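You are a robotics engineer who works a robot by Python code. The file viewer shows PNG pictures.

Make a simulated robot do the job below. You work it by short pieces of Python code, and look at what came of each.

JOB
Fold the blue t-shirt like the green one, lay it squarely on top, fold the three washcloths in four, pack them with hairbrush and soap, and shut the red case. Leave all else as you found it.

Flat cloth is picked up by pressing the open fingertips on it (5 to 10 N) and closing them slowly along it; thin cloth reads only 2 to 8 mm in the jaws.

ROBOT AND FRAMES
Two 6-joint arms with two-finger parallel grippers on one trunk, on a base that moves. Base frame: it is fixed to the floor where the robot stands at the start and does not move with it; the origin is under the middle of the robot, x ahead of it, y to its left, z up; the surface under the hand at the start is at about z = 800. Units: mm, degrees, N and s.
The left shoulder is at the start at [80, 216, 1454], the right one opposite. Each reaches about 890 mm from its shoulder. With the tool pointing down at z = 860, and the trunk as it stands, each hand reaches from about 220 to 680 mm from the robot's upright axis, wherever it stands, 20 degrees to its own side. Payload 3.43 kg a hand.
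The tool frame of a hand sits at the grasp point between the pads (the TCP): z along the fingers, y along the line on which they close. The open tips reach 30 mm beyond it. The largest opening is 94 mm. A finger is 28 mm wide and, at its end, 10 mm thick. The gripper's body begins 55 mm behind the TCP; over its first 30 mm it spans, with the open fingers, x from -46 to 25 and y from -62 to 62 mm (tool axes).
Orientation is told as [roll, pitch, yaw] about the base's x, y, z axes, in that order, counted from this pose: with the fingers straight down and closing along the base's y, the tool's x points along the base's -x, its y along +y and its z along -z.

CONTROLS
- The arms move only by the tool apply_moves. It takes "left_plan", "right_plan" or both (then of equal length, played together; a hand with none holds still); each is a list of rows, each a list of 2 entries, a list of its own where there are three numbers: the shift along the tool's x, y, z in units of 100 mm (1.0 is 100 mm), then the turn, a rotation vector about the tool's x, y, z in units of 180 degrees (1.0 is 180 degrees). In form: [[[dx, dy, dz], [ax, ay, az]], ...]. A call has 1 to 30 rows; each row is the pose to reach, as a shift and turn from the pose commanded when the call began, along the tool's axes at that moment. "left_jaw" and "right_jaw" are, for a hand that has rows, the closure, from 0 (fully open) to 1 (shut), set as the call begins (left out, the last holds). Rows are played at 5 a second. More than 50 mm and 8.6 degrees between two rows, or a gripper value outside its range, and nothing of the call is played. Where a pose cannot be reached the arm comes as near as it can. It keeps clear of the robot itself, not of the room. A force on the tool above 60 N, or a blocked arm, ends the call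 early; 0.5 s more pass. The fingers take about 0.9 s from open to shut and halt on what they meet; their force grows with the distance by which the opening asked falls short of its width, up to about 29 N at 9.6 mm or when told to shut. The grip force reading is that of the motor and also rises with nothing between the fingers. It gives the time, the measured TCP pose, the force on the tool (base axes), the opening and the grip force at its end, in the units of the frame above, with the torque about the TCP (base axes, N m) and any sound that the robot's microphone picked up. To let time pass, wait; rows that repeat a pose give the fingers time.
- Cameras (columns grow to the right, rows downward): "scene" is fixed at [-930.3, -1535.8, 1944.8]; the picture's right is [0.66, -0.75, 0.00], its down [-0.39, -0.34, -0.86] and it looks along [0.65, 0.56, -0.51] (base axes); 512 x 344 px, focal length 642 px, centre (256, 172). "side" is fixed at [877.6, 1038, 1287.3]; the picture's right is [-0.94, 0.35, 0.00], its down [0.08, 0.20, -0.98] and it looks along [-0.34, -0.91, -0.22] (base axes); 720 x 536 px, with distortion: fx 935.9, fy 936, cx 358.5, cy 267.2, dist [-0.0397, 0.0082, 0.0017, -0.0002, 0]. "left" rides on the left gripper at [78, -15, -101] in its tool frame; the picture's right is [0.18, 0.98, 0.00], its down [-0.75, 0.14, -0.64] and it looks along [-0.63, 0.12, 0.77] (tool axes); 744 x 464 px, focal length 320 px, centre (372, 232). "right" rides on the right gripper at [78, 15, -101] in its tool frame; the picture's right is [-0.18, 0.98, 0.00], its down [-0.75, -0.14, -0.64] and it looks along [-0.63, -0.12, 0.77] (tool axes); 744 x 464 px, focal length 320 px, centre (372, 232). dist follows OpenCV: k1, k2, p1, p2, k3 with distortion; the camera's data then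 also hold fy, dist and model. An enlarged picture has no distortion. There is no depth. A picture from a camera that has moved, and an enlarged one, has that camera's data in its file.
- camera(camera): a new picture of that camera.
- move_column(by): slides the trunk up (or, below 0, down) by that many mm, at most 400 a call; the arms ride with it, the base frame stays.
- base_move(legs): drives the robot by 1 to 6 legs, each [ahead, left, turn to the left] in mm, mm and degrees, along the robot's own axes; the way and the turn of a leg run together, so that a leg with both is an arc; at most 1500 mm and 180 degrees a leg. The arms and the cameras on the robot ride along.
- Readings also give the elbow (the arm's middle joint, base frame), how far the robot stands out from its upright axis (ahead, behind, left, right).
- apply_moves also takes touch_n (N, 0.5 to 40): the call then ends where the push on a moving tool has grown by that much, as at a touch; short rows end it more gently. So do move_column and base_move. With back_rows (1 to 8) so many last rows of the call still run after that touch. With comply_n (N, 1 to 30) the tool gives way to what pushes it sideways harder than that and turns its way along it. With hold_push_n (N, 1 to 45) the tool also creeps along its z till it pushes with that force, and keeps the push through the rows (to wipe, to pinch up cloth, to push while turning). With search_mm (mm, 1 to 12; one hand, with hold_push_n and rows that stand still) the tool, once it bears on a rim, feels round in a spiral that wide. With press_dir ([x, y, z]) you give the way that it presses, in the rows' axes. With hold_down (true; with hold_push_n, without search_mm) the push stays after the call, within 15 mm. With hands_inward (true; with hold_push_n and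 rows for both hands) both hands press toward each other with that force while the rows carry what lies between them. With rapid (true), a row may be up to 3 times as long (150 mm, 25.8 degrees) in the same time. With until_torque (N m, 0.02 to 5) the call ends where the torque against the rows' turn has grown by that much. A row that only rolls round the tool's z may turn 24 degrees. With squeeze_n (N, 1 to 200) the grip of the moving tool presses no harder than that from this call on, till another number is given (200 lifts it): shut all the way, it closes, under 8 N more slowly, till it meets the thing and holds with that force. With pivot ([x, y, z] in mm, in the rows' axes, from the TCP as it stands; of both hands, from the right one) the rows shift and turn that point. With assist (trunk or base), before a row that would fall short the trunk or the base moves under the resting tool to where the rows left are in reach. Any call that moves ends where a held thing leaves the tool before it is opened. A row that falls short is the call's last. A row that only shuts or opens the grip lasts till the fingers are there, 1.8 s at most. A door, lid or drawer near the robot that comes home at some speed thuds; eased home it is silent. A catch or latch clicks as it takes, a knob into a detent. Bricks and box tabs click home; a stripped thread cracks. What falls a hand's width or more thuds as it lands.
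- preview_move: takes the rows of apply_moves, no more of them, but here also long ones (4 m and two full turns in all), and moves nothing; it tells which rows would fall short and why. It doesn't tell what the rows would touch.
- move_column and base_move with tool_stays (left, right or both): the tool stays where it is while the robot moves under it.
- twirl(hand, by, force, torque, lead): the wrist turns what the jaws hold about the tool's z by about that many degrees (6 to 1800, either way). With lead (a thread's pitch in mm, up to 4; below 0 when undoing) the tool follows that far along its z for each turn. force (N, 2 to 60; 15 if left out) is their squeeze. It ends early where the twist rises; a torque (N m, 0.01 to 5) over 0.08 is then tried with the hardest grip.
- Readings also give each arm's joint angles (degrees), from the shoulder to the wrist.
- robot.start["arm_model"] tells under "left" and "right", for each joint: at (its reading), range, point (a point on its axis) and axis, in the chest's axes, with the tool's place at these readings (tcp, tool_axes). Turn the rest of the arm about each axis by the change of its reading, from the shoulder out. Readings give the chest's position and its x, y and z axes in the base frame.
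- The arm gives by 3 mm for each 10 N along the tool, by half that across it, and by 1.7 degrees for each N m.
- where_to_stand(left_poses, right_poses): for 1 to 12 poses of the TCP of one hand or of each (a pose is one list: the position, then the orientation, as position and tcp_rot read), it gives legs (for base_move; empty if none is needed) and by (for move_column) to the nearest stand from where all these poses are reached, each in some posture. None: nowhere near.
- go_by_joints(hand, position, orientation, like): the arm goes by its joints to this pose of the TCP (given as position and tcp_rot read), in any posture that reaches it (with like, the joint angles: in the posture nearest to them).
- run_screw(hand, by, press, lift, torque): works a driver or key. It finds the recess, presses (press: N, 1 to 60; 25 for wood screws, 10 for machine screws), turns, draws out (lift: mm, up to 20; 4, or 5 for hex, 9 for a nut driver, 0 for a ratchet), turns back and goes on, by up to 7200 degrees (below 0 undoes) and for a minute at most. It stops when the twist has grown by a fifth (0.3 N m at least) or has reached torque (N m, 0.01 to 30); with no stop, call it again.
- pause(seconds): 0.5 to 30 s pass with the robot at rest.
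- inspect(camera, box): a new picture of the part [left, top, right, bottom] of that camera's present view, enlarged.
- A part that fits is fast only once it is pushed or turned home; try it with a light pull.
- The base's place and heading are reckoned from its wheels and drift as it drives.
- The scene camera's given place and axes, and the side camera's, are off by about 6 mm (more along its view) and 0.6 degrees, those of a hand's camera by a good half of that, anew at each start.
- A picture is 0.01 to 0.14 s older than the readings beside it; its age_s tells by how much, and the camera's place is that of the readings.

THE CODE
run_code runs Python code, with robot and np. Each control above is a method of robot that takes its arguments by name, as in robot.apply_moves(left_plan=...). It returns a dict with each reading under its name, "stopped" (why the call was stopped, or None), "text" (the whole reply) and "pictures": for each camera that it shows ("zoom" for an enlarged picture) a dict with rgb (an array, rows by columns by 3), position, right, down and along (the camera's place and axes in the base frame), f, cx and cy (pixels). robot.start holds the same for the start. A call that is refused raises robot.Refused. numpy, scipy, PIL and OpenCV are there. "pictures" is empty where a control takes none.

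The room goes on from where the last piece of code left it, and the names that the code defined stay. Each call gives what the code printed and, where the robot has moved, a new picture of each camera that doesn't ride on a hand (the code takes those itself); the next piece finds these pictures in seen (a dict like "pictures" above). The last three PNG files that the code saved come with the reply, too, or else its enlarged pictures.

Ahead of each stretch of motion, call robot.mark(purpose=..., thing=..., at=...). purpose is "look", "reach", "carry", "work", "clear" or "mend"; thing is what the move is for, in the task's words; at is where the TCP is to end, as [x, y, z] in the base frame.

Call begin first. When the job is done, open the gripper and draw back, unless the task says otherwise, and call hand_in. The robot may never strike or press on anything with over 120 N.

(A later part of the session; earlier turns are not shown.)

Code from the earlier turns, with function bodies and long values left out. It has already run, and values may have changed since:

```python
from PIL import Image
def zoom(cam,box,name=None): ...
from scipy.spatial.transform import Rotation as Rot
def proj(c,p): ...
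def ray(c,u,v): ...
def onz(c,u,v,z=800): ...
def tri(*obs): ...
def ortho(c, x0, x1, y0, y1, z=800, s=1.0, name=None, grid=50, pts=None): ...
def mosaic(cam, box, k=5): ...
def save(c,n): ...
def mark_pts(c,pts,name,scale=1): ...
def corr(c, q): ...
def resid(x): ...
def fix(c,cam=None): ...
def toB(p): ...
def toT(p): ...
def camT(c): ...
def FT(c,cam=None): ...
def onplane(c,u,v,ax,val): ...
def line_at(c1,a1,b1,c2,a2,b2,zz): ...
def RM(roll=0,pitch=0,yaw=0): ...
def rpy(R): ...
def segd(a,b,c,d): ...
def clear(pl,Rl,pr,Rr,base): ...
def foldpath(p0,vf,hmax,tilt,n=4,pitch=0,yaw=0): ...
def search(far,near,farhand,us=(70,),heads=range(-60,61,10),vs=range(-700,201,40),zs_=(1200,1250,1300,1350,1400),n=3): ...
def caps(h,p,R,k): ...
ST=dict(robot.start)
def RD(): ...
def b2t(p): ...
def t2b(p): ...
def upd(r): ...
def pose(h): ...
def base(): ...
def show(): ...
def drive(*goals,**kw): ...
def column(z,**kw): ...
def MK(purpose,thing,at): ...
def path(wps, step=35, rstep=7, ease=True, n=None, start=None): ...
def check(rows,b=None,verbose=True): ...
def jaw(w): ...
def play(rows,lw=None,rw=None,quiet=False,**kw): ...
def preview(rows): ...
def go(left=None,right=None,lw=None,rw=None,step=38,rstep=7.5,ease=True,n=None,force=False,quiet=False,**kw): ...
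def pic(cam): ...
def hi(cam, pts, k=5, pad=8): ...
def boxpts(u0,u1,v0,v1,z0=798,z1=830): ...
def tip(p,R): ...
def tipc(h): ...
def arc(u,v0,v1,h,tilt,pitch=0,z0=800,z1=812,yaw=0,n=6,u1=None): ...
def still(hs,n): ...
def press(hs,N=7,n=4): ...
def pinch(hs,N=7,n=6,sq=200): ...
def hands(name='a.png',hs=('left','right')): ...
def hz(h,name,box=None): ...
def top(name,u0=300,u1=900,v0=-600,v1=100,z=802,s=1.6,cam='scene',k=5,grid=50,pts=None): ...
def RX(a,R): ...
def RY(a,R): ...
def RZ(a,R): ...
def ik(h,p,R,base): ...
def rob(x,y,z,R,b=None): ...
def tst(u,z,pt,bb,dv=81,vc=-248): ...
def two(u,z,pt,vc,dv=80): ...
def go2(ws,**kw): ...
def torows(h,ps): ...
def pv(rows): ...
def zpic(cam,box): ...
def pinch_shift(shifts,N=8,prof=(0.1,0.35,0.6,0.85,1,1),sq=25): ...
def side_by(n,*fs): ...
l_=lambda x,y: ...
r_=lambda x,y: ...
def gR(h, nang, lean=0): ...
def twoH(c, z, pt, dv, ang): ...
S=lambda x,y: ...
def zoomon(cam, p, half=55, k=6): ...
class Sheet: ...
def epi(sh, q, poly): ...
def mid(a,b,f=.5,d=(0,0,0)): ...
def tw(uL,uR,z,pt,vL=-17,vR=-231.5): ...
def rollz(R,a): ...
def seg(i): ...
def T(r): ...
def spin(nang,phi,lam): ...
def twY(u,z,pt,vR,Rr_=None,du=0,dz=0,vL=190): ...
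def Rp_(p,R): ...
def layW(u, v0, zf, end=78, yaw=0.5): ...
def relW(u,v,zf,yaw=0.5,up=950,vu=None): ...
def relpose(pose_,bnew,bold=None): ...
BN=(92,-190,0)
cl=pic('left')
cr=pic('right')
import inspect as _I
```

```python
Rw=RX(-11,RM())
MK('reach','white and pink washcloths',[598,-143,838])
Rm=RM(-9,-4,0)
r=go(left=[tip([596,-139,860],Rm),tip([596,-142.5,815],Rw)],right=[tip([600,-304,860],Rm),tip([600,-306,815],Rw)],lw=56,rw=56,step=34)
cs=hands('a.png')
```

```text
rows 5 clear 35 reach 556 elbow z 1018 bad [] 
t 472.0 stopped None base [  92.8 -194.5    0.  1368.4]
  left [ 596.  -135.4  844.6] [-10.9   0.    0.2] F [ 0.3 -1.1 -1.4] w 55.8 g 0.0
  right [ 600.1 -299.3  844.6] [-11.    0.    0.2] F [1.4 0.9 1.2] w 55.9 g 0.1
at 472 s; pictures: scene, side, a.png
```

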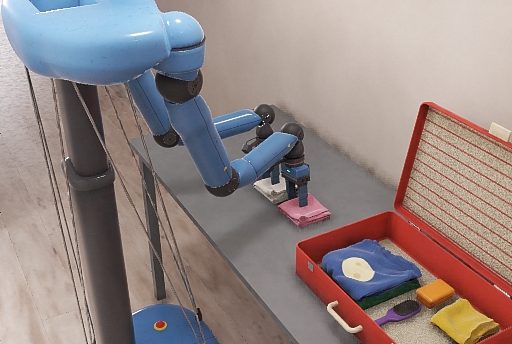

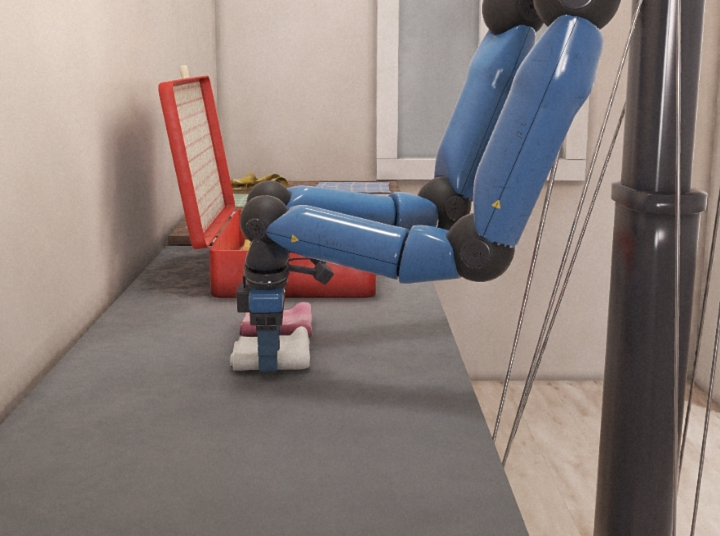

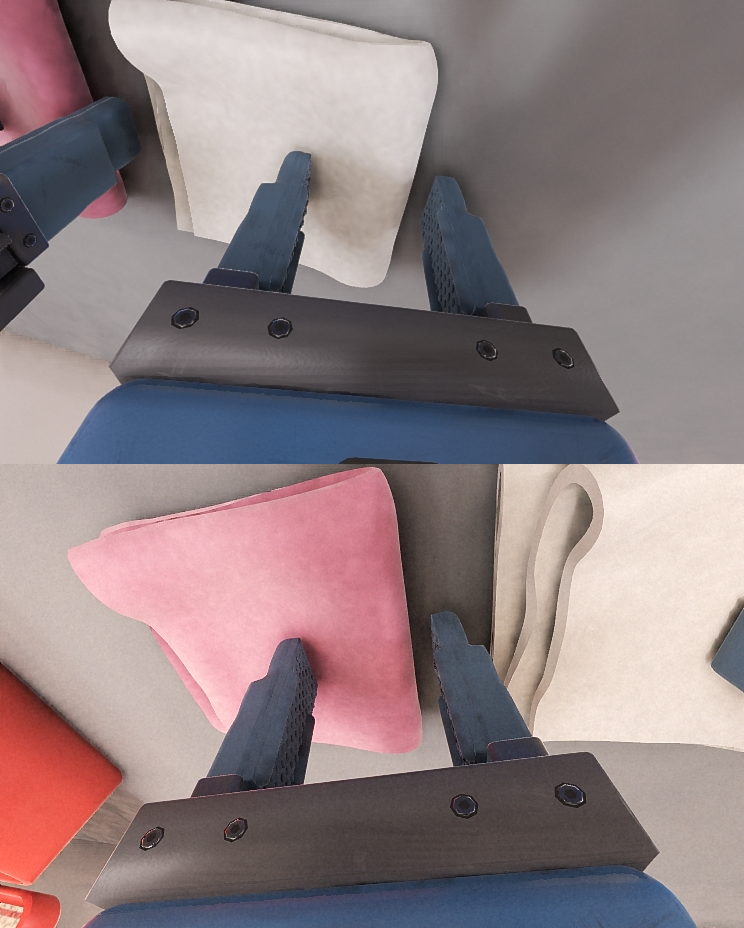

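```python
MK('work','white and pink washcloths',[598,-156,836])
press(['left','right'],7,4)
pinch_shift({'left':[0,-20,0],'right':[0,-20,0]},7)
cs=hands('a.png')
```

```text
t 473.0 stopped None base [  92.9 -194.5    0.  1368.6]
  left [ 596.2 -137.3  836.7] [-10.9  -0.2   0.2] F [-0.4  1.8  5.5] w 55.9 g 0.2
  right [ 599.4 -299.5  840.6] [-11.   -0.1   0.2] F [1.6 0.5 2.5] w 55.9 g 0.1
t 474.7 stopped None base [  92.8 -194.5    0.  1368.5]
  left [ 596.  -159.   838.7] [-11.6  -0.3   0. ] F [ 1.3 -0.8  8.4] w 15.4 g 19.2
  right [ 599.1 -319.6  840.2] [-11.1  -0.4   0.2] F [1.6 1.1 4.7] w 12.6 g 18.7
at 475 s; pictures: scene, side, a.png
```

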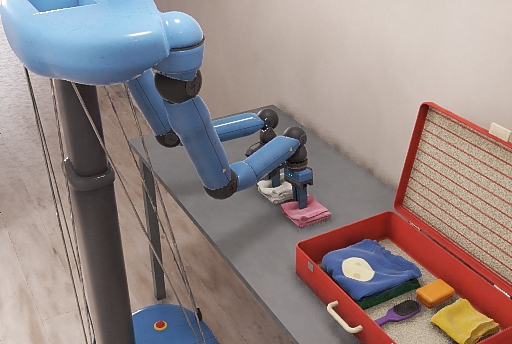

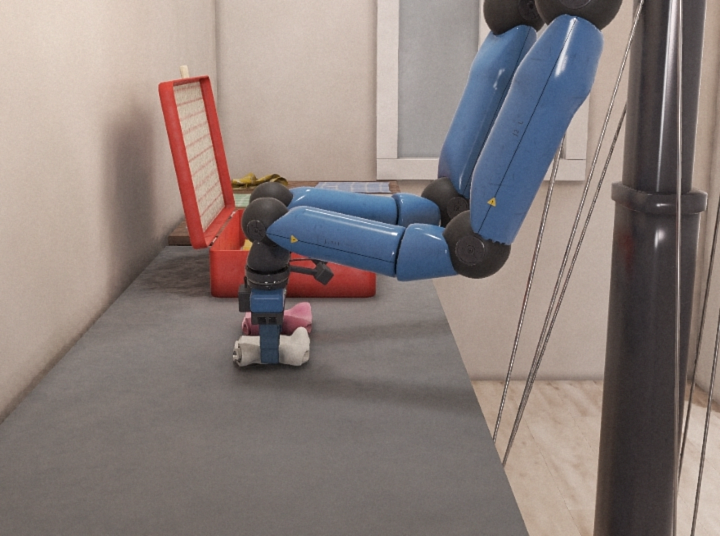

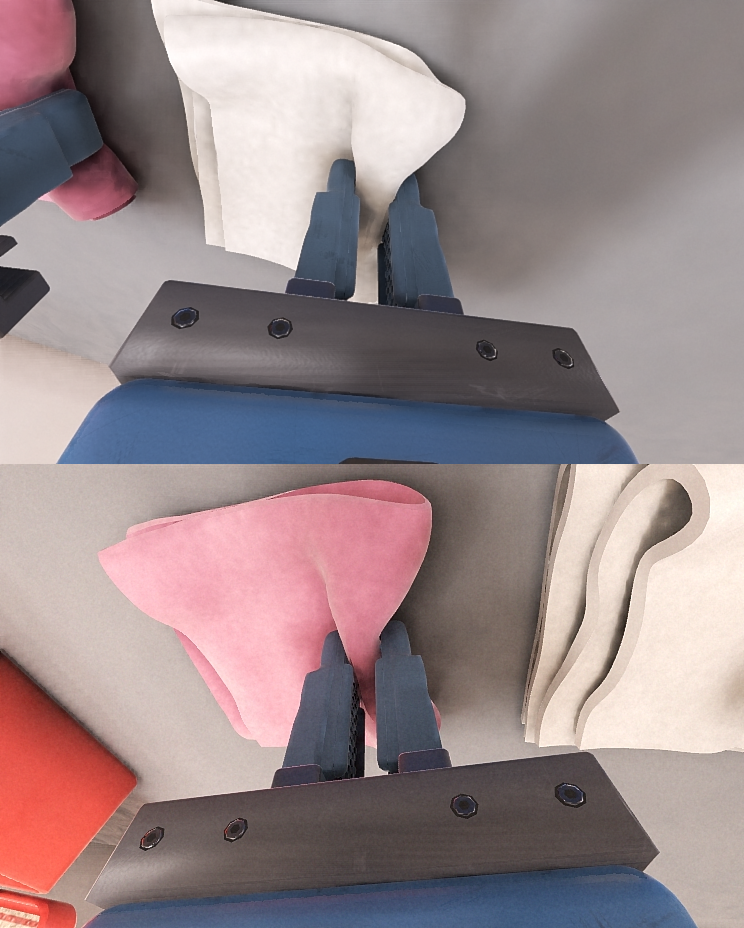

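```python
MK('carry','white and pink washcloths',[590,-190,985])
def tp(h):
    p,R=pose(h);return p+30*R[:,2]
a=tp('left');b=tp('right');print(a,b)
W={}
for h,t in(('left',a),('right',b)):
    W[h]=[tip(t+[0,-5,40],RX(-11,RM(0,-2,0))),tip(t+[0,-28,88],RM(-8,-8,0)),tip(t+[-6,-38,146],RM(-4,-14,0))]
r=go(left=W['left'],right=W['right'],step=26)
cs=hands('a.png')
S=Sheet([zoomon('scene',[595,-280,900],190),zoomon('side',[595,-230,900],130)],'b.png')
```

```text
[ 596.17348953 -165.0755488   809.31314535] [ 599.31197633 -325.37108543  810.76193748]
rows 7 clear 31 reach 544 elbow z 1017 bad [(5, 'right', ['q6'], array([  10.,   10.,  116.,   -8., -114.,   -7.])), (6, 'right', ['q6'], array([  10.,   10.,  119.,   -7., -115.,   -7.]))] 
Traceback (most recent call last):
  File "code218", line 9, in <module>
    r=go(left=W['left'],right=W['right'],step=26)
  File "code15", line 84, in go
    if (bad or mc<0) and not force: raise RuntimeError('path not ok %s %s'%(mc,bad[:3]))
                                    ^^^^^^^^^^^^^^^^^^^^^^^^^^^^^^^^^^^^^^^^^^^^^^^^^^^^
RuntimeError: path not ok 30.561368237425157 [(5, 'right', ['q6'], array([  10.,   10.,  116.,   -8., -114.,   -7.])), (6, 'right', ['q6'], array([  10.,   10.,  119.,   -7., -115.,   -7.]))]
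at 475 s; pictures: none, as the robot has not moved
```

```python
W={}
for h,t in(('left',a),('right',b)):
    W[h]=[tip(t+[0,-5,40],RX(-11,RM(0,-4,0))),tip(t+[0,-28,88],RM(-8,-12,0)),tip(t+[2,-38,140],RM(-4,-18,0))]
r=go(left=W['left'],right=W['right'],step=26)
cs=hands('a.png')
S=Sheet([zoomon('scene',[595,-280,900],190),zoomon('side',[595,-230,900],130)],'b.png')
```

```text
rows 7 clear 31 reach 543 elbow z 1014 bad [] 
t 476.7 stopped None base [  92.9 -194.5    0.  1368.4]
  left [ 589.7 -201.4  973.1] [ -3.4 -17.6  -0. ] F [ 0.5  0.1 -2.4] w 13.7 g 19.8
  right [ 593.6 -361.6  976.7] [ -4.2 -17.5  -0.3] F [ 1.2  0.2 -2.5] w 12.0 g 19.3
at 479 s; pictures: scene, side, a.png, b.png
```

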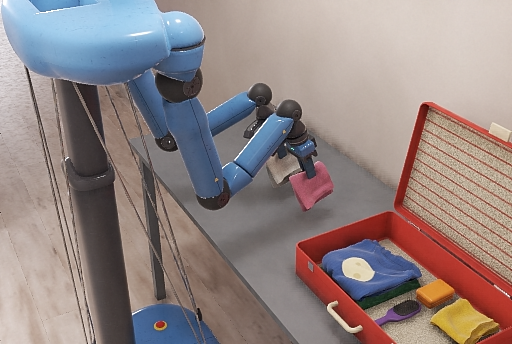

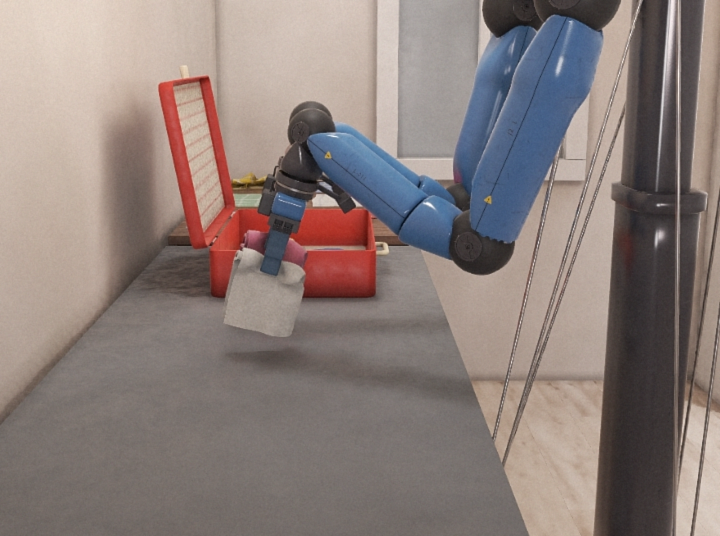

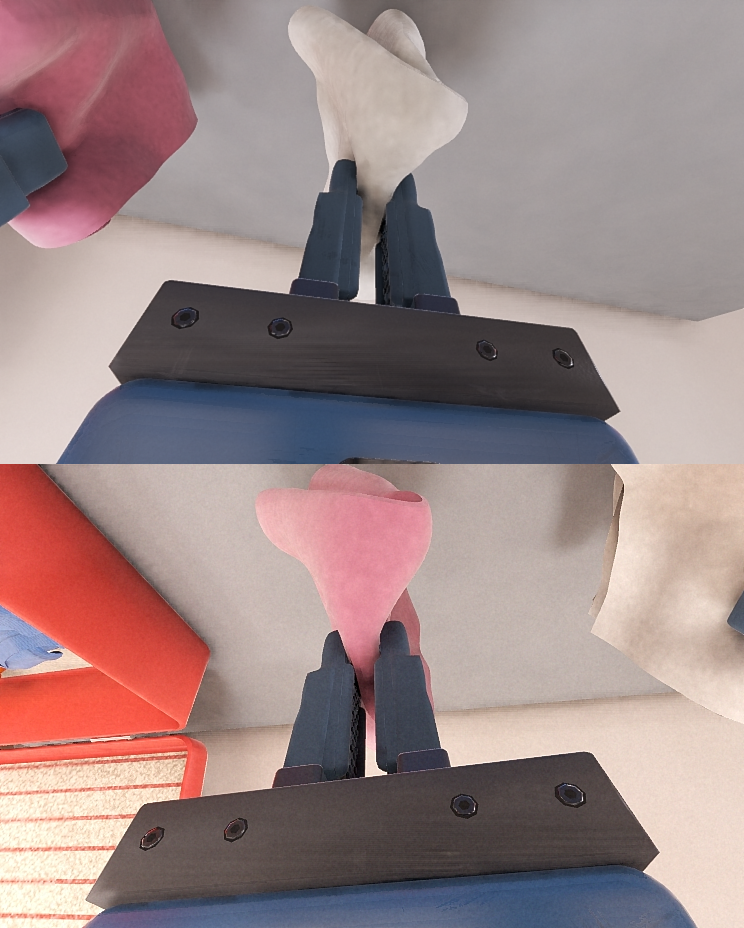

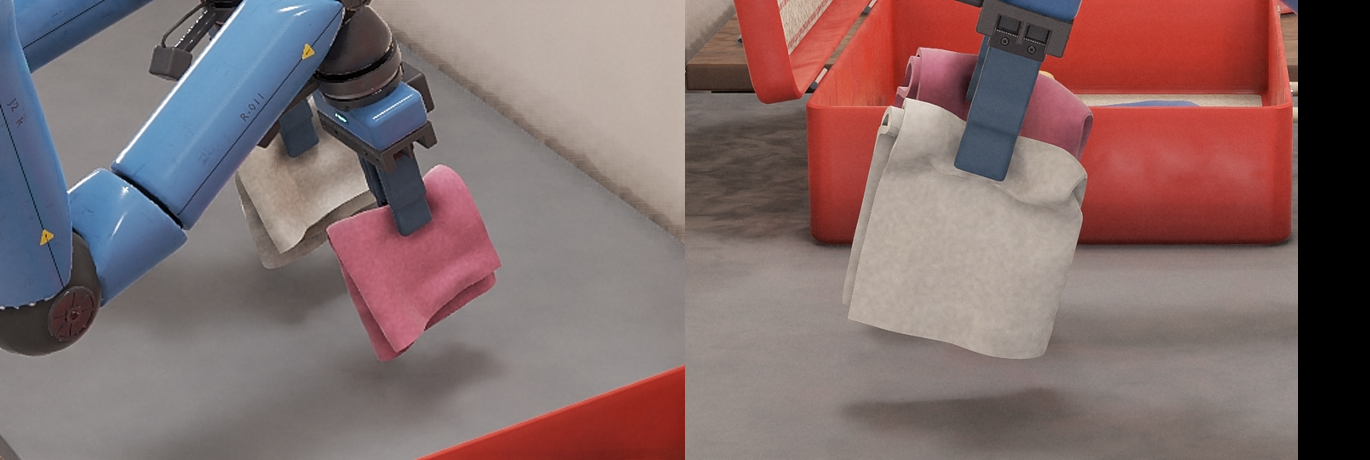

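```python
def layN(u,v0,zf,yaw=0.5,p0=-4):
    return [tip([u,v0+16,zf+190],RZ(yaw,RM(-10,p0,0))),tip([u,v0+2,zf+128],RZ(yaw,RM(-20,-1,0))),tip([u,v0+4,zf+104],RZ(yaw,RM(-25,0,0))),tip([u,v0+30,zf+86],RZ(yaw,RM(-30,0,0))),tip([u,v0+65,zf+60],RZ(yaw,RM(-32,0,0))),tip([u,v0+90,zf+35],RZ(yaw,RM(-30,0,0))),tip([u,v0+103,zf+20],RZ(yaw,RM(-28,0,0)))]
for cz in(1368,1420,1470):
  b_=(85,-715,-8,cz);print('chest',cz)
  for h,u,v0,zf in(('right',497,-1040,804),('left',497,-1028,830),('left',655,-1028,832)):
    out=[]
    for p,R in layN(u,v0,zf):
        k=ik(h,p,R,b_);out.append((k['ok'],int(k['d']),k['why'],int(k['q'][4]) if 'q' in k else None,int(k['E'][2]) if 'E' in k else None))
    print(h,u,out)
```

```text
chest 1368
right 497 [(False, 377, ['q6'], -131, 1019), (False, 418, ['q6'], -119, 1011), (False, 438, ['q6'], -114, 1009), (True, 456, [], -112, 1008), (True, 481, [], -111, 1008), (True, 498, [], -109, 1008), (True, 507, [], -107, 1008)]
left 497 [(True, 553, [], -113, 1107), (True, 559, [], -97, 1079), (True, 556, [], -91, 1065), (True, 537, [], -86, 1043), (True, 524, [], -83, 1028), (True, 525, [], -83, 1022), (True, 528, [], -83, 1020)]
left 655 [(True, 649, [], -96, 1200), (True, 656, [], -83, 1176), (True, 655, [], -78, 1158), (True, 638, [], -77, 1122), (True, 628, [], -77, 1097), (True, 628, [], -77, 1089), (True, 631, [], -76, 1087)]
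chest 1420
right 497 [(False, 400, ['q6'], -121, 1063), (True, 447, [], -110, 1059), (True, 469, [], -106, 1059), (True, 489, [], -105, 1058), (True, 515, [], -103, 1059), (True, 533, [], -101, 1060), (True, 543, [], -99, 1060)]
left 497 [(True, 566, [], -105, 1145), (True, 578, [], -89, 1123), (True, 579, [], -83, 1111), (True, 562, [], -78, 1091), (True, 553, [], -75, 1077), (True, 556, [], -74, 1073), (True, 560, [], -74, 1072)]
left 655 [(True, 660, [], -88, 1244), (True, 673, [], -72, 1236), (True, 674, [], -67, 1224), (True, 660, [], -68, 1181), (True, 652, [], -67, 1155), (True, 654, [], -67, 1149), (True, 658, [], -66, 1149)]
chest 1470
right 497 [(True, 426, [], -112, 1109), (True, 479, [], -102, 1108), (True, 503, [], -98, 1108), (True, 524, [], -97, 1108), (True, 551, [], -95, 1110), (True, 570, [], -93, 1111), (True, 579, [], -91, 1112)]
left 497 [(True, 583, [], -98, 1185), (True, 601, [], -81, 1169), (True, 604, [], -74, 1160), (True, 591, [], -70, 1141), (True, 585, [], -67, 1128), (True, 589, [], -66, 1125), (True, 593, [], -65, 1124)]
left 655 [(True, 674, [], -78, 1301), (False, 692, 'far 9', None, None), (False, 696, 'far 12', None, None), (False, 684, 'far 1', None, None), (True, 679, [], -54, 1234), (True, 682, [], -51, 1240), (False, 686, 'far 3', None, None)]
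at 479 s; pictures: none, as the robot has not moved
```

```python
MK('carry','white and pink washcloths',[556,-940,1082])
column(1473)
drive((85,-713,-8))
cs=hands('a.png')
S=Sheet([zoomon('scene',[560,-900,920],260),zoomon('side',[595,-850,980],220)],'b.png')
```

```text
t 480.4 stopped None base [  92.8 -194.5    0.  1473.2]
  left [ 589.6 -201.  1076.3] [ -3.4 -17.6  -0. ] F [ 1.3 -1.1 -1.5] w 13.7 g 19.7
  right [ 593.6 -361.7 1080.5] [ -4.1 -17.5  -0.3] F [-1.3 -1.5 -2.8] w 12.0 g 19.7
t 484.1 stopped None base [  87.1 -706.7   -7.9 1473.2]
  left [ 574.8 -780.8 1077.5] [ -3.5 -17.6  -7.8] F [-0.4 -0.5 -1.6] w 13.7 g 19.6
  right [ 556.4 -940.2 1081.3] [ -4.2 -17.5  -8.1] F [-0.5 -1.8 -1.2] w 12.0 g 19.6
at 484 s; pictures: scene, side, a.png, b.png
```

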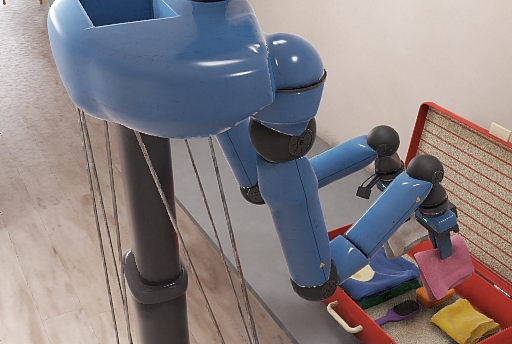

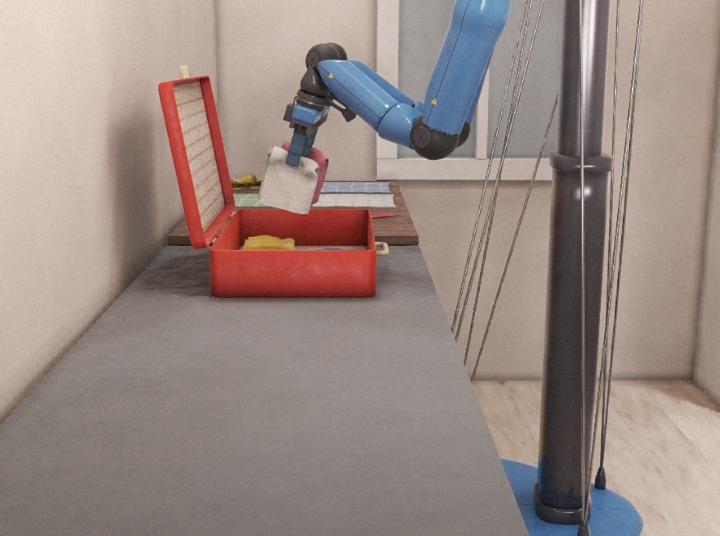

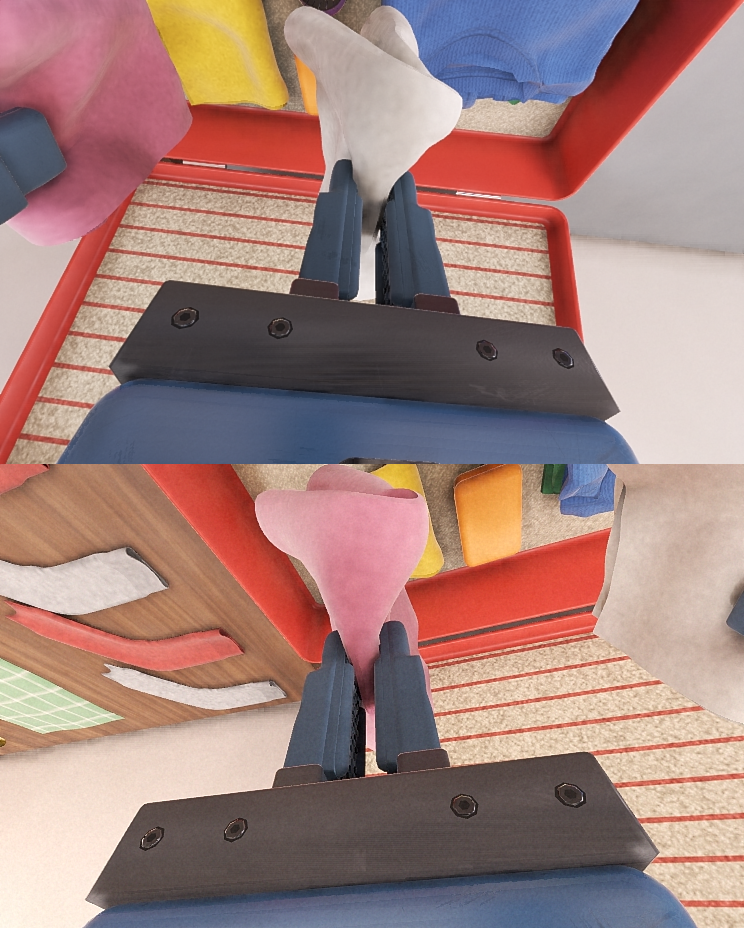

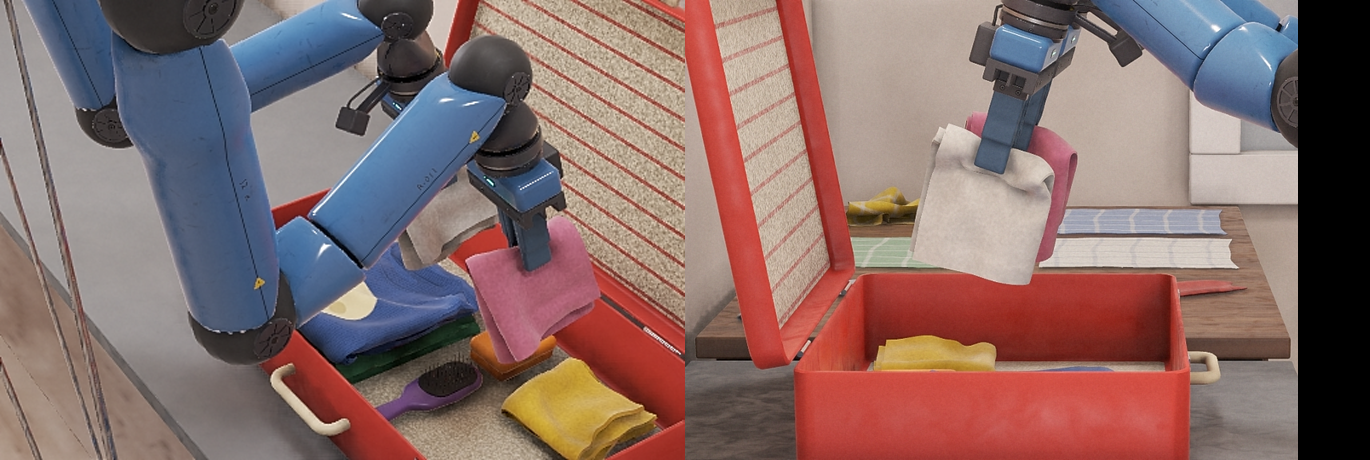

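```python
ortho(cs[0],500,850,-1150,-520,898,1.4,'a.png')
ortho(cs[1],500,850,-1150,-520,898,1.4,'b.png')
ortho(cs[1],500,850,-1150,-700,830,1.8,'c.png')
```

```text
at 484 s; pictures: a.png, b.png, c.png
```

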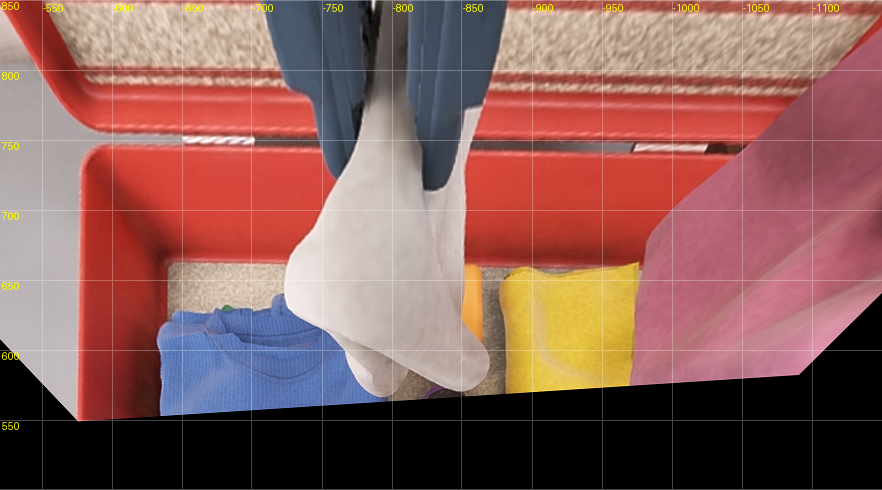

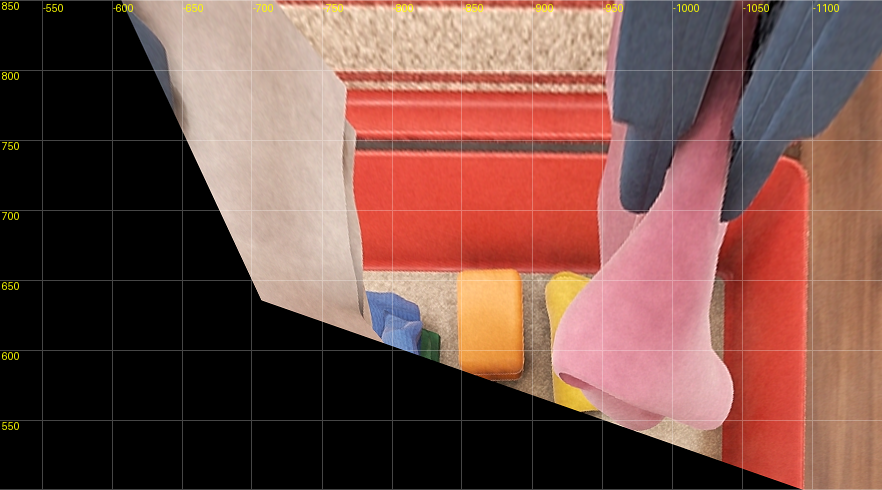

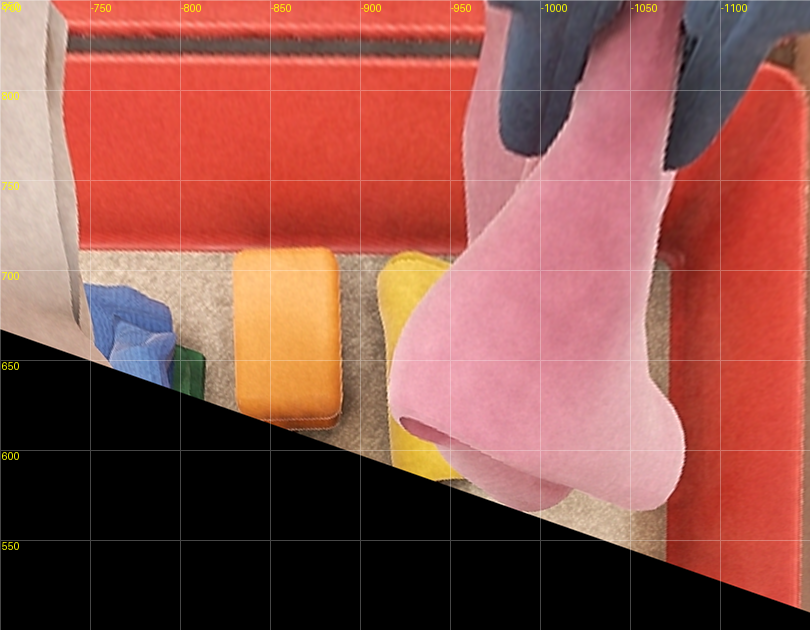

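```python
Wp=layN(497,-1042,804,yaw=-0.5,p0=-6)
MK('carry','pink washcloth',[497,-926,851])
L0=pose('left');L1=(np.array([560,-700,1077.]),RM(-5,-16,-5))
r=go(left=[mid(L0,L1,.6),L1],right=Wp[:2],step=32)
cs=hands('a.png')
S=Sheet([zoomon('scene',[520,-950,880],200),zoomon('side',[530,-1000,930],170)],'b.png')
```

```text
Traceback (most recent call last):
  File "code15", line 83, in go
    mc,bad=check(rows,verbose=not quiet)
           ~~~~~^^^^^^^^^^^^^^^^^^^^^^^^
  File "code15", line 56, in check
    ks={h:ik(h,*q[h],b) for h in q}
          ~~^^^^^^^^^^^
  File "code29", line 4, in ik
    k=_ik(h,p,R,base)
  File "code11", line 18, in ik
    if d>L1+L2-1: return dict(ok=False,why='far %.0f'%(d-L1-L2),d=d)
         ~~^~~
TypeError: can only concatenate tuple (not "float") to tuple
at 484 s; pictures: none, as the robot has not moved
```

```python
L1=364.2
MK('carry','pink washcloth',[497,-926,851])
pl0=pose('left');pl1=(np.array([560,-700,1077.]),RM(-5,-16,-5))
r=go(left=[mid(pl0,pl1,.6),pl1],right=Wp[:2],step=32)
cs=hands('a.png')
S=Sheet([zoomon('scene',[520,-950,880],200),zoomon('side',[530,-1000,930],170)],'b.png')
```

```text
rows 7 clear 51 reach 481 elbow z 1111 bad [] 
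t 487.2 stopped None base [  84.2 -706.1   -7.9 1473.2]
  left [ 560.1 -700.7 1077. ] [ -4.8 -16.   -5. ] F [ 0.2  0.4 -1.6] w 13.7 g 19.7
  right [  496.3 -1031.7   960. ] [-19.6  -0.9  -0.7] F [0.9 1.9 0.1] w 11.1 g 28.7
at 488 s; pictures: scene, side, a.png, b.png
```

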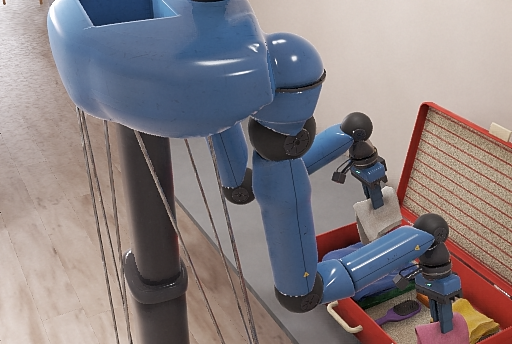

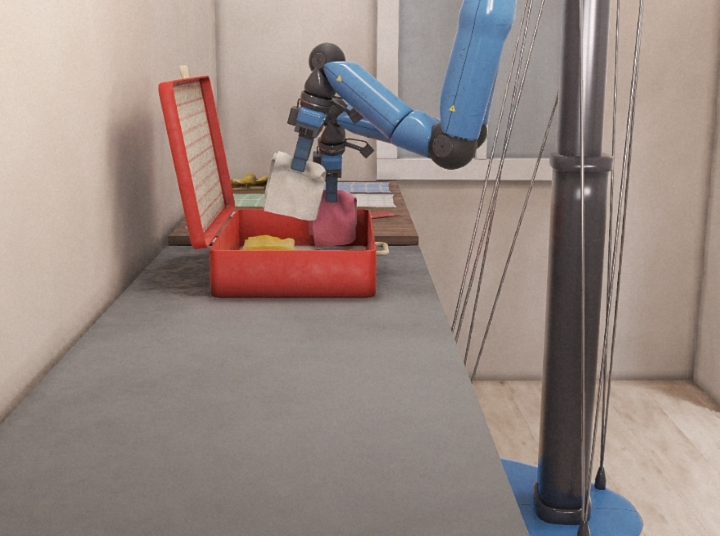

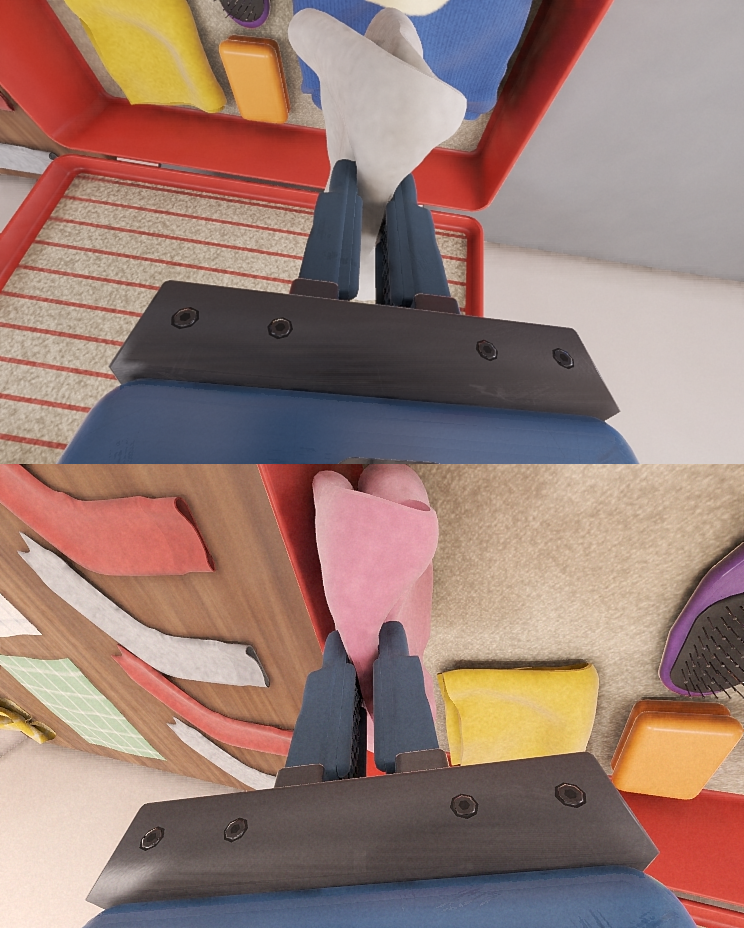

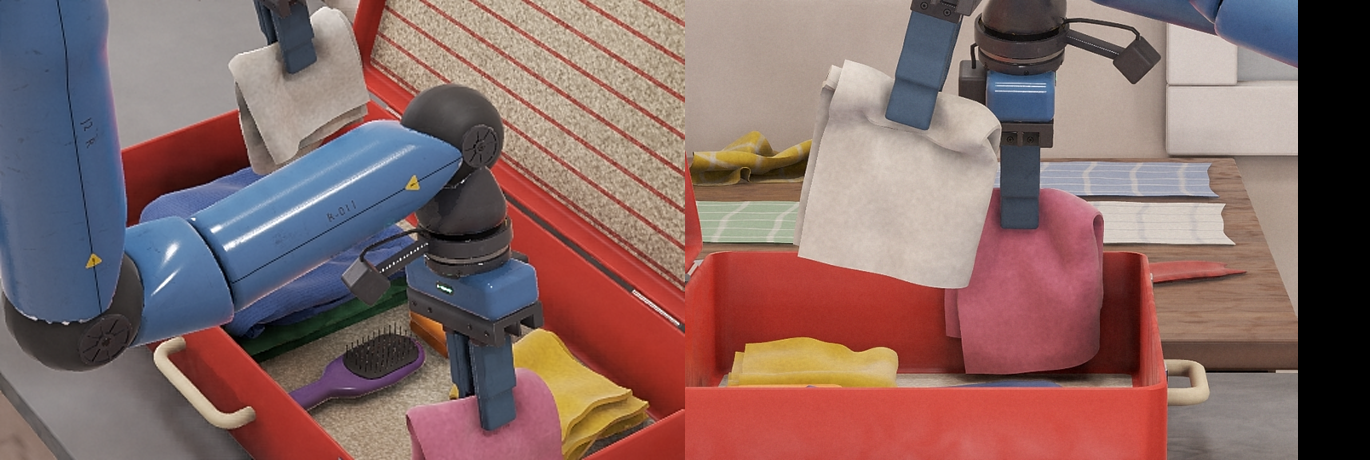

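```python
r=go(right=Wp[2:],step=20)
cs=hands('a.png')
S=Sheet([zoomon('scene',[520,-950,860],160),zoomon('side',[530,-1000,900],170)],'b.png')
ortho(cs[1],400,760,-1120,-780,820,2,'c.png')
```

```text
rows 9 clear 77 reach 582 elbow z 1112 bad [] 
t 490.5 stopped None base [  84.3 -706.    -7.9 1473.2]
  left [ 560.1 -700.7 1076.9] [ -4.8 -16.   -5.1] F [ 0.2  0.4 -1.6] w 13.7 g 19.4
  right [ 497.5 -924.7  850.6] [-28.4  -0.3  -0.4] F [ 0.  -1.6  0.5] w 10.9 g 29.0
at 490 s; pictures: scene, side, a.png, b.png, c.png
```

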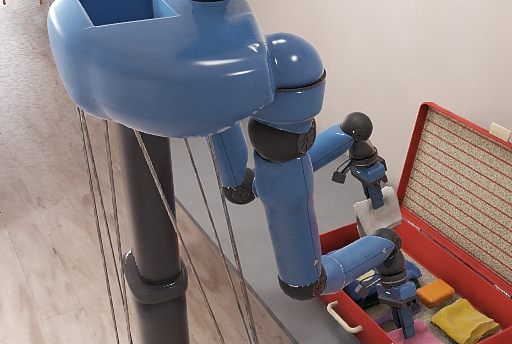

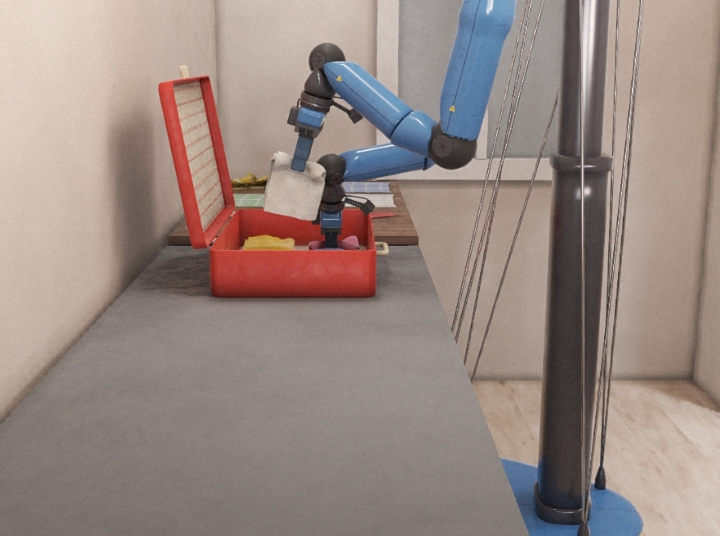

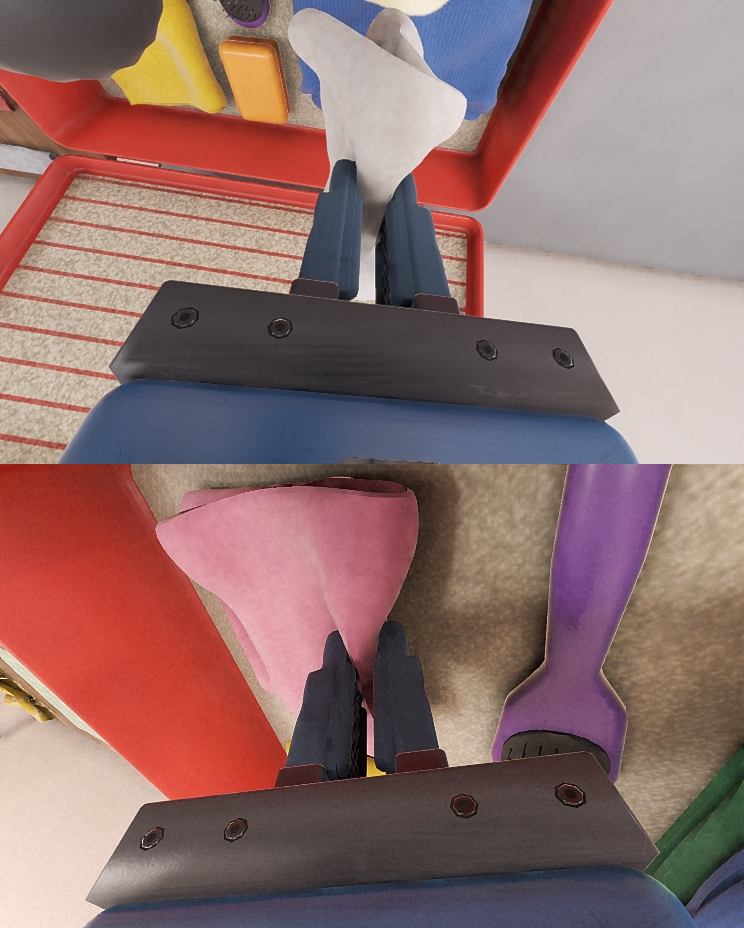

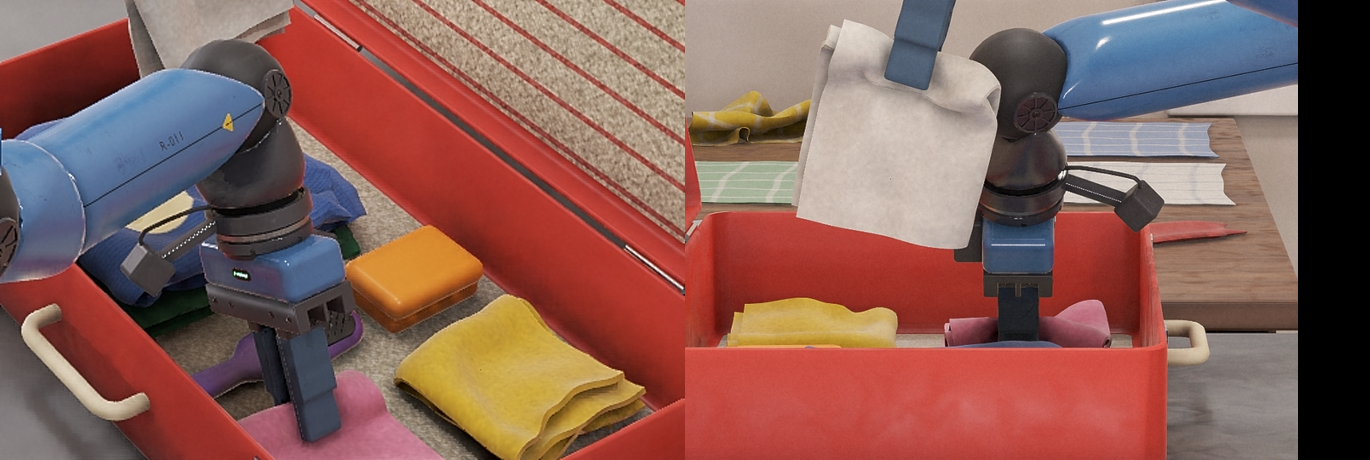

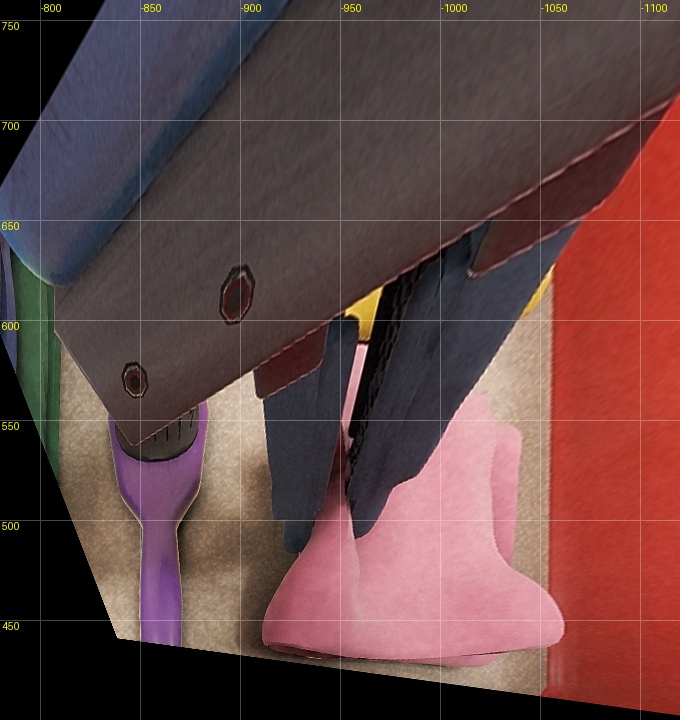

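```python
HU,HZ=745.,900.
def lidax(th):
    t=np.radians(th);return np.array([-np.cos(t),0,np.sin(t)]),np.array([np.sin(t),0,np.cos(t)])
def fork(th,gam,lean,flip=False,rad=357,off=11,v=-840,dep=14):
    rr,nn=lidax(th);vv=np.array([0,1.,0]);g=np.radians(gam)
    z=-np.cos(g)*rr+np.sin(g)*vv;x=np.sin(g)*rr+np.cos(g)*vv;y=np.cross(z,x)
    R=np.stack([x,y,z],1)
    R=Rot.from_rotvec(-x*np.radians(lean)).as_matrix()@R
    if flip: R=R@np.diag([-1,-1,1.])
    c=np.array([HU,v,HZ])+rad*rr+off*nn
    return (c-(30-dep)*R[:,2],R)
b_=base();print(b_)
for flip,gam in((False,50),(False,60),(True,38)):
    print(flip,gam)
    for th in(101.6,90,75,60,45,30,15,0):
        ln=np.interp(th,[0,75,101.6],[0,0,18]);p,R=fork(th,gam,ln,flip);k=ik('right',p,R,b_)
        print('  ',th,p.round(),R[:,2].round(2),k['ok'],k['why'],int(k['d']),k.get('q'),k['E'].round() if 'E' in k else None)
print(ST.keys())
```

```text
(np.float64(84.25157435234564), np.float64(-706.03626283265), np.float64(-7.899999999999999), 1473.2)
False 50
   101.6 [ 825. -852. 1258.] [ 0.18  0.73 -0.66] True [] 662 [   2.   64.   41.   48.  -94. -106.] [ 473. -967. 1347.]
   90 [ 753. -852. 1267.] [ 0.18  0.75 -0.63] True [] 593 [   0.   49.   72.   53. -105. -110.] [ 429. -969. 1264.]
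   75 [ 661. -852. 1258.] [ 0.17  0.77 -0.62] True [] 506 [  -1.   35.   97.   58. -113. -108.] [ 370. -968. 1199.]
   60 [ 571. -852. 1224.] [ 0.32  0.77 -0.56] True [] 403 [  -4.   16.  121.   59. -107.  -98.] [ 264. -958. 1134.]
   45 [ 493. -852. 1167.] [ 0.45  0.77 -0.45] True [] 349 [ -9.  -6. 131.  60. -95. -75.] [ 130. -930. 1109.]
   30 [ 432. -852. 1093.] [ 0.56  0.77 -0.32] True [] 372 [-15. -25. 127.  69. -82. -40.] [  26. -885. 1128.]
   15 [ 393. -852. 1006.] [ 0.62  0.77 -0.17] True [] 459 [-23. -30. 108.  82. -80.  -1.] [   5. -854. 1141.]
   0 [ 378. -852.  911.] [0.64 0.77 0.  ] True [] 578 [-27. -22.  77.  93. -86.  35.] [  50. -872. 1123.]
False 60
   101.6 [ 824. -853. 1256.] [ 0.21  0.82 -0.53] True [] 663 [  -0.   62.   40.   58.  -91. -106.] [ 467. -978. 1334.]
   90 [ 753. -854. 1265.] [ 0.18  0.85 -0.49] True [] 601 [  -2.   47.   70.   62. -101. -109.] [ 421. -979. 1255.]
   75 [ 661. -854. 1255.] [ 0.13  0.87 -0.48] True [] 524 [  -3.   34.   92.   68. -109. -105.] [ 363. -977. 1194.]
   60 [ 572. -854. 1222.] [ 0.25  0.87 -0.43] True [] 431 [  -7.   16.  114.   69. -105.  -94.] [ 263. -964. 1134.]
   45 [ 495. -854. 1166.] [ 0.35  0.87 -0.35] True [] 385 [-11.  -4. 124.  71. -98. -71.] [ 146. -935. 1109.]
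   30 [ 434. -854. 1092.] [ 0.43  0.87 -0.25] True [] 404 [-18. -19. 120.  76. -92. -38.] [  58. -895. 1119.]
   15 [ 395. -854. 1005.] [ 0.48  0.87 -0.13] True [] 481 [-24. -24. 103.  82. -91.  -2.] [  37. -871. 1127.]
   0 [ 380. -854.  911.] [0.5  0.87 0.  ] True [] 589 [-27. -17.  74.  87. -94.  33.] [  76. -891. 1116.]
True 38
   101.6 [ 825. -849. 1260.] [ 0.15  0.59 -0.8 ] True [] 663 [  5.  67.  41.  37. -97.  75.] [ 480. -951. 1364.]
   90 [ 753. -850. 1269.] [ 0.18  0.61 -0.78] True [] 586 [   4.   51.   74.   41. -110.   71.] [ 438. -953. 1274.]
   75 [ 660. -850. 1260.] [ 0.2   0.62 -0.76] False ['q6'] 490 [   3.   37.  101.   46. -118.   71.] [ 379. -954. 1205.]
   60 [ 570. -850. 1226.] [ 0.39  0.62 -0.68] True [] 374 [   1.   16.  127.   45. -111.   79.] [ 269. -948. 1135.]
   45 [ 491. -850. 1169.] [ 0.56  0.62 -0.56] True [] 312 [ -3.  -9. 139.  45. -91.  99.] [ 113. -927. 1110.]
   30 [ 430. -850. 1094.] [ 0.68  0.62 -0.39] True [] 339 [ -8. -31. 133.  58. -67. 135.] [ -15. -888. 1144.]
   15 [ 391. -850. 1006.] [ 0.76  0.62 -0.2 ] False ['q7'] 439 [ -16.  -37.  113.   84.  -61. -180.] [ -38. -854. 1161.]
   0 [ 375. -850.  911.] [0.79 0.62 0.  ] True [] 569 [ -22.  -28.   80.  104.  -72. -140.] [  15. -864. 1135.]
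dict_keys(['stopped', 'text', 't', 'left_position', 'left_tcp_rot', 'left_wrist_force', 'left_wrist_torque', 'left_grip_width', 'left_grip_force', 'left_joint angles', 'left_elbow', 'right_position', 'right_tcp_rot', 'right_wrist_force', 'right_wrist_torque', 'right_grip_width', 'right_grip_force', 'right_joint angles', 'right_elbow', 'trunk travel left (down, up)', 'robot x, y, heading', 'stands out', 'chest position', 'chest axes', 'pictures', 'arm_model', "left joints allow a turn about the tool's z of", "right joints allow a turn about the tool's z of", 'left_mean force', 'right_mean force', 'left hand out of reach, approached as far as the arm can', 'cut short', 'stopped in row 5 (right hand)', 'stopped in row 4 (left hand)'])
at 490 s; pictures: none, as the robot has not moved
```

```python
MK('clear','pink washcloth',[490,-975,1010])
wr=relW(497,-939,804,yaw=-0.5,up=985,vu=-975)
wr[-1]=tip([494,-975,985],RZ(-4,RM(-2,-9,0)))
r=go(right=wr,rw=42,step=24,rstep=4.5)
cs=hands('a.png')
S=Sheet([zoomon('scene',[520,-950,860],160),zoomon('side',[530,-1000,900],170)],'b.png')
ortho(cs[1],400,760,-1120,-780,822,2,'c.png')
```

```text
rows 12 clear 83 reach 578 elbow z 1110 bad [] 
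t 493.3 stopped None base [  84.2 -706.1   -7.9 1473.2]
  left [ 559.9 -700.9 1076.9] [ -4.8 -16.   -5.1] F [-0.1 -0.3 -1.4] w 13.7 g 19.5
  right [ 489.4 -974.5 1014. ] [-1.7 -8.9 -4.1] F [ 1.2  1.3 -1.5] w 42.0 g 0.0
at 493 s; pictures: scene, side, a.png, b.png, c.png
```

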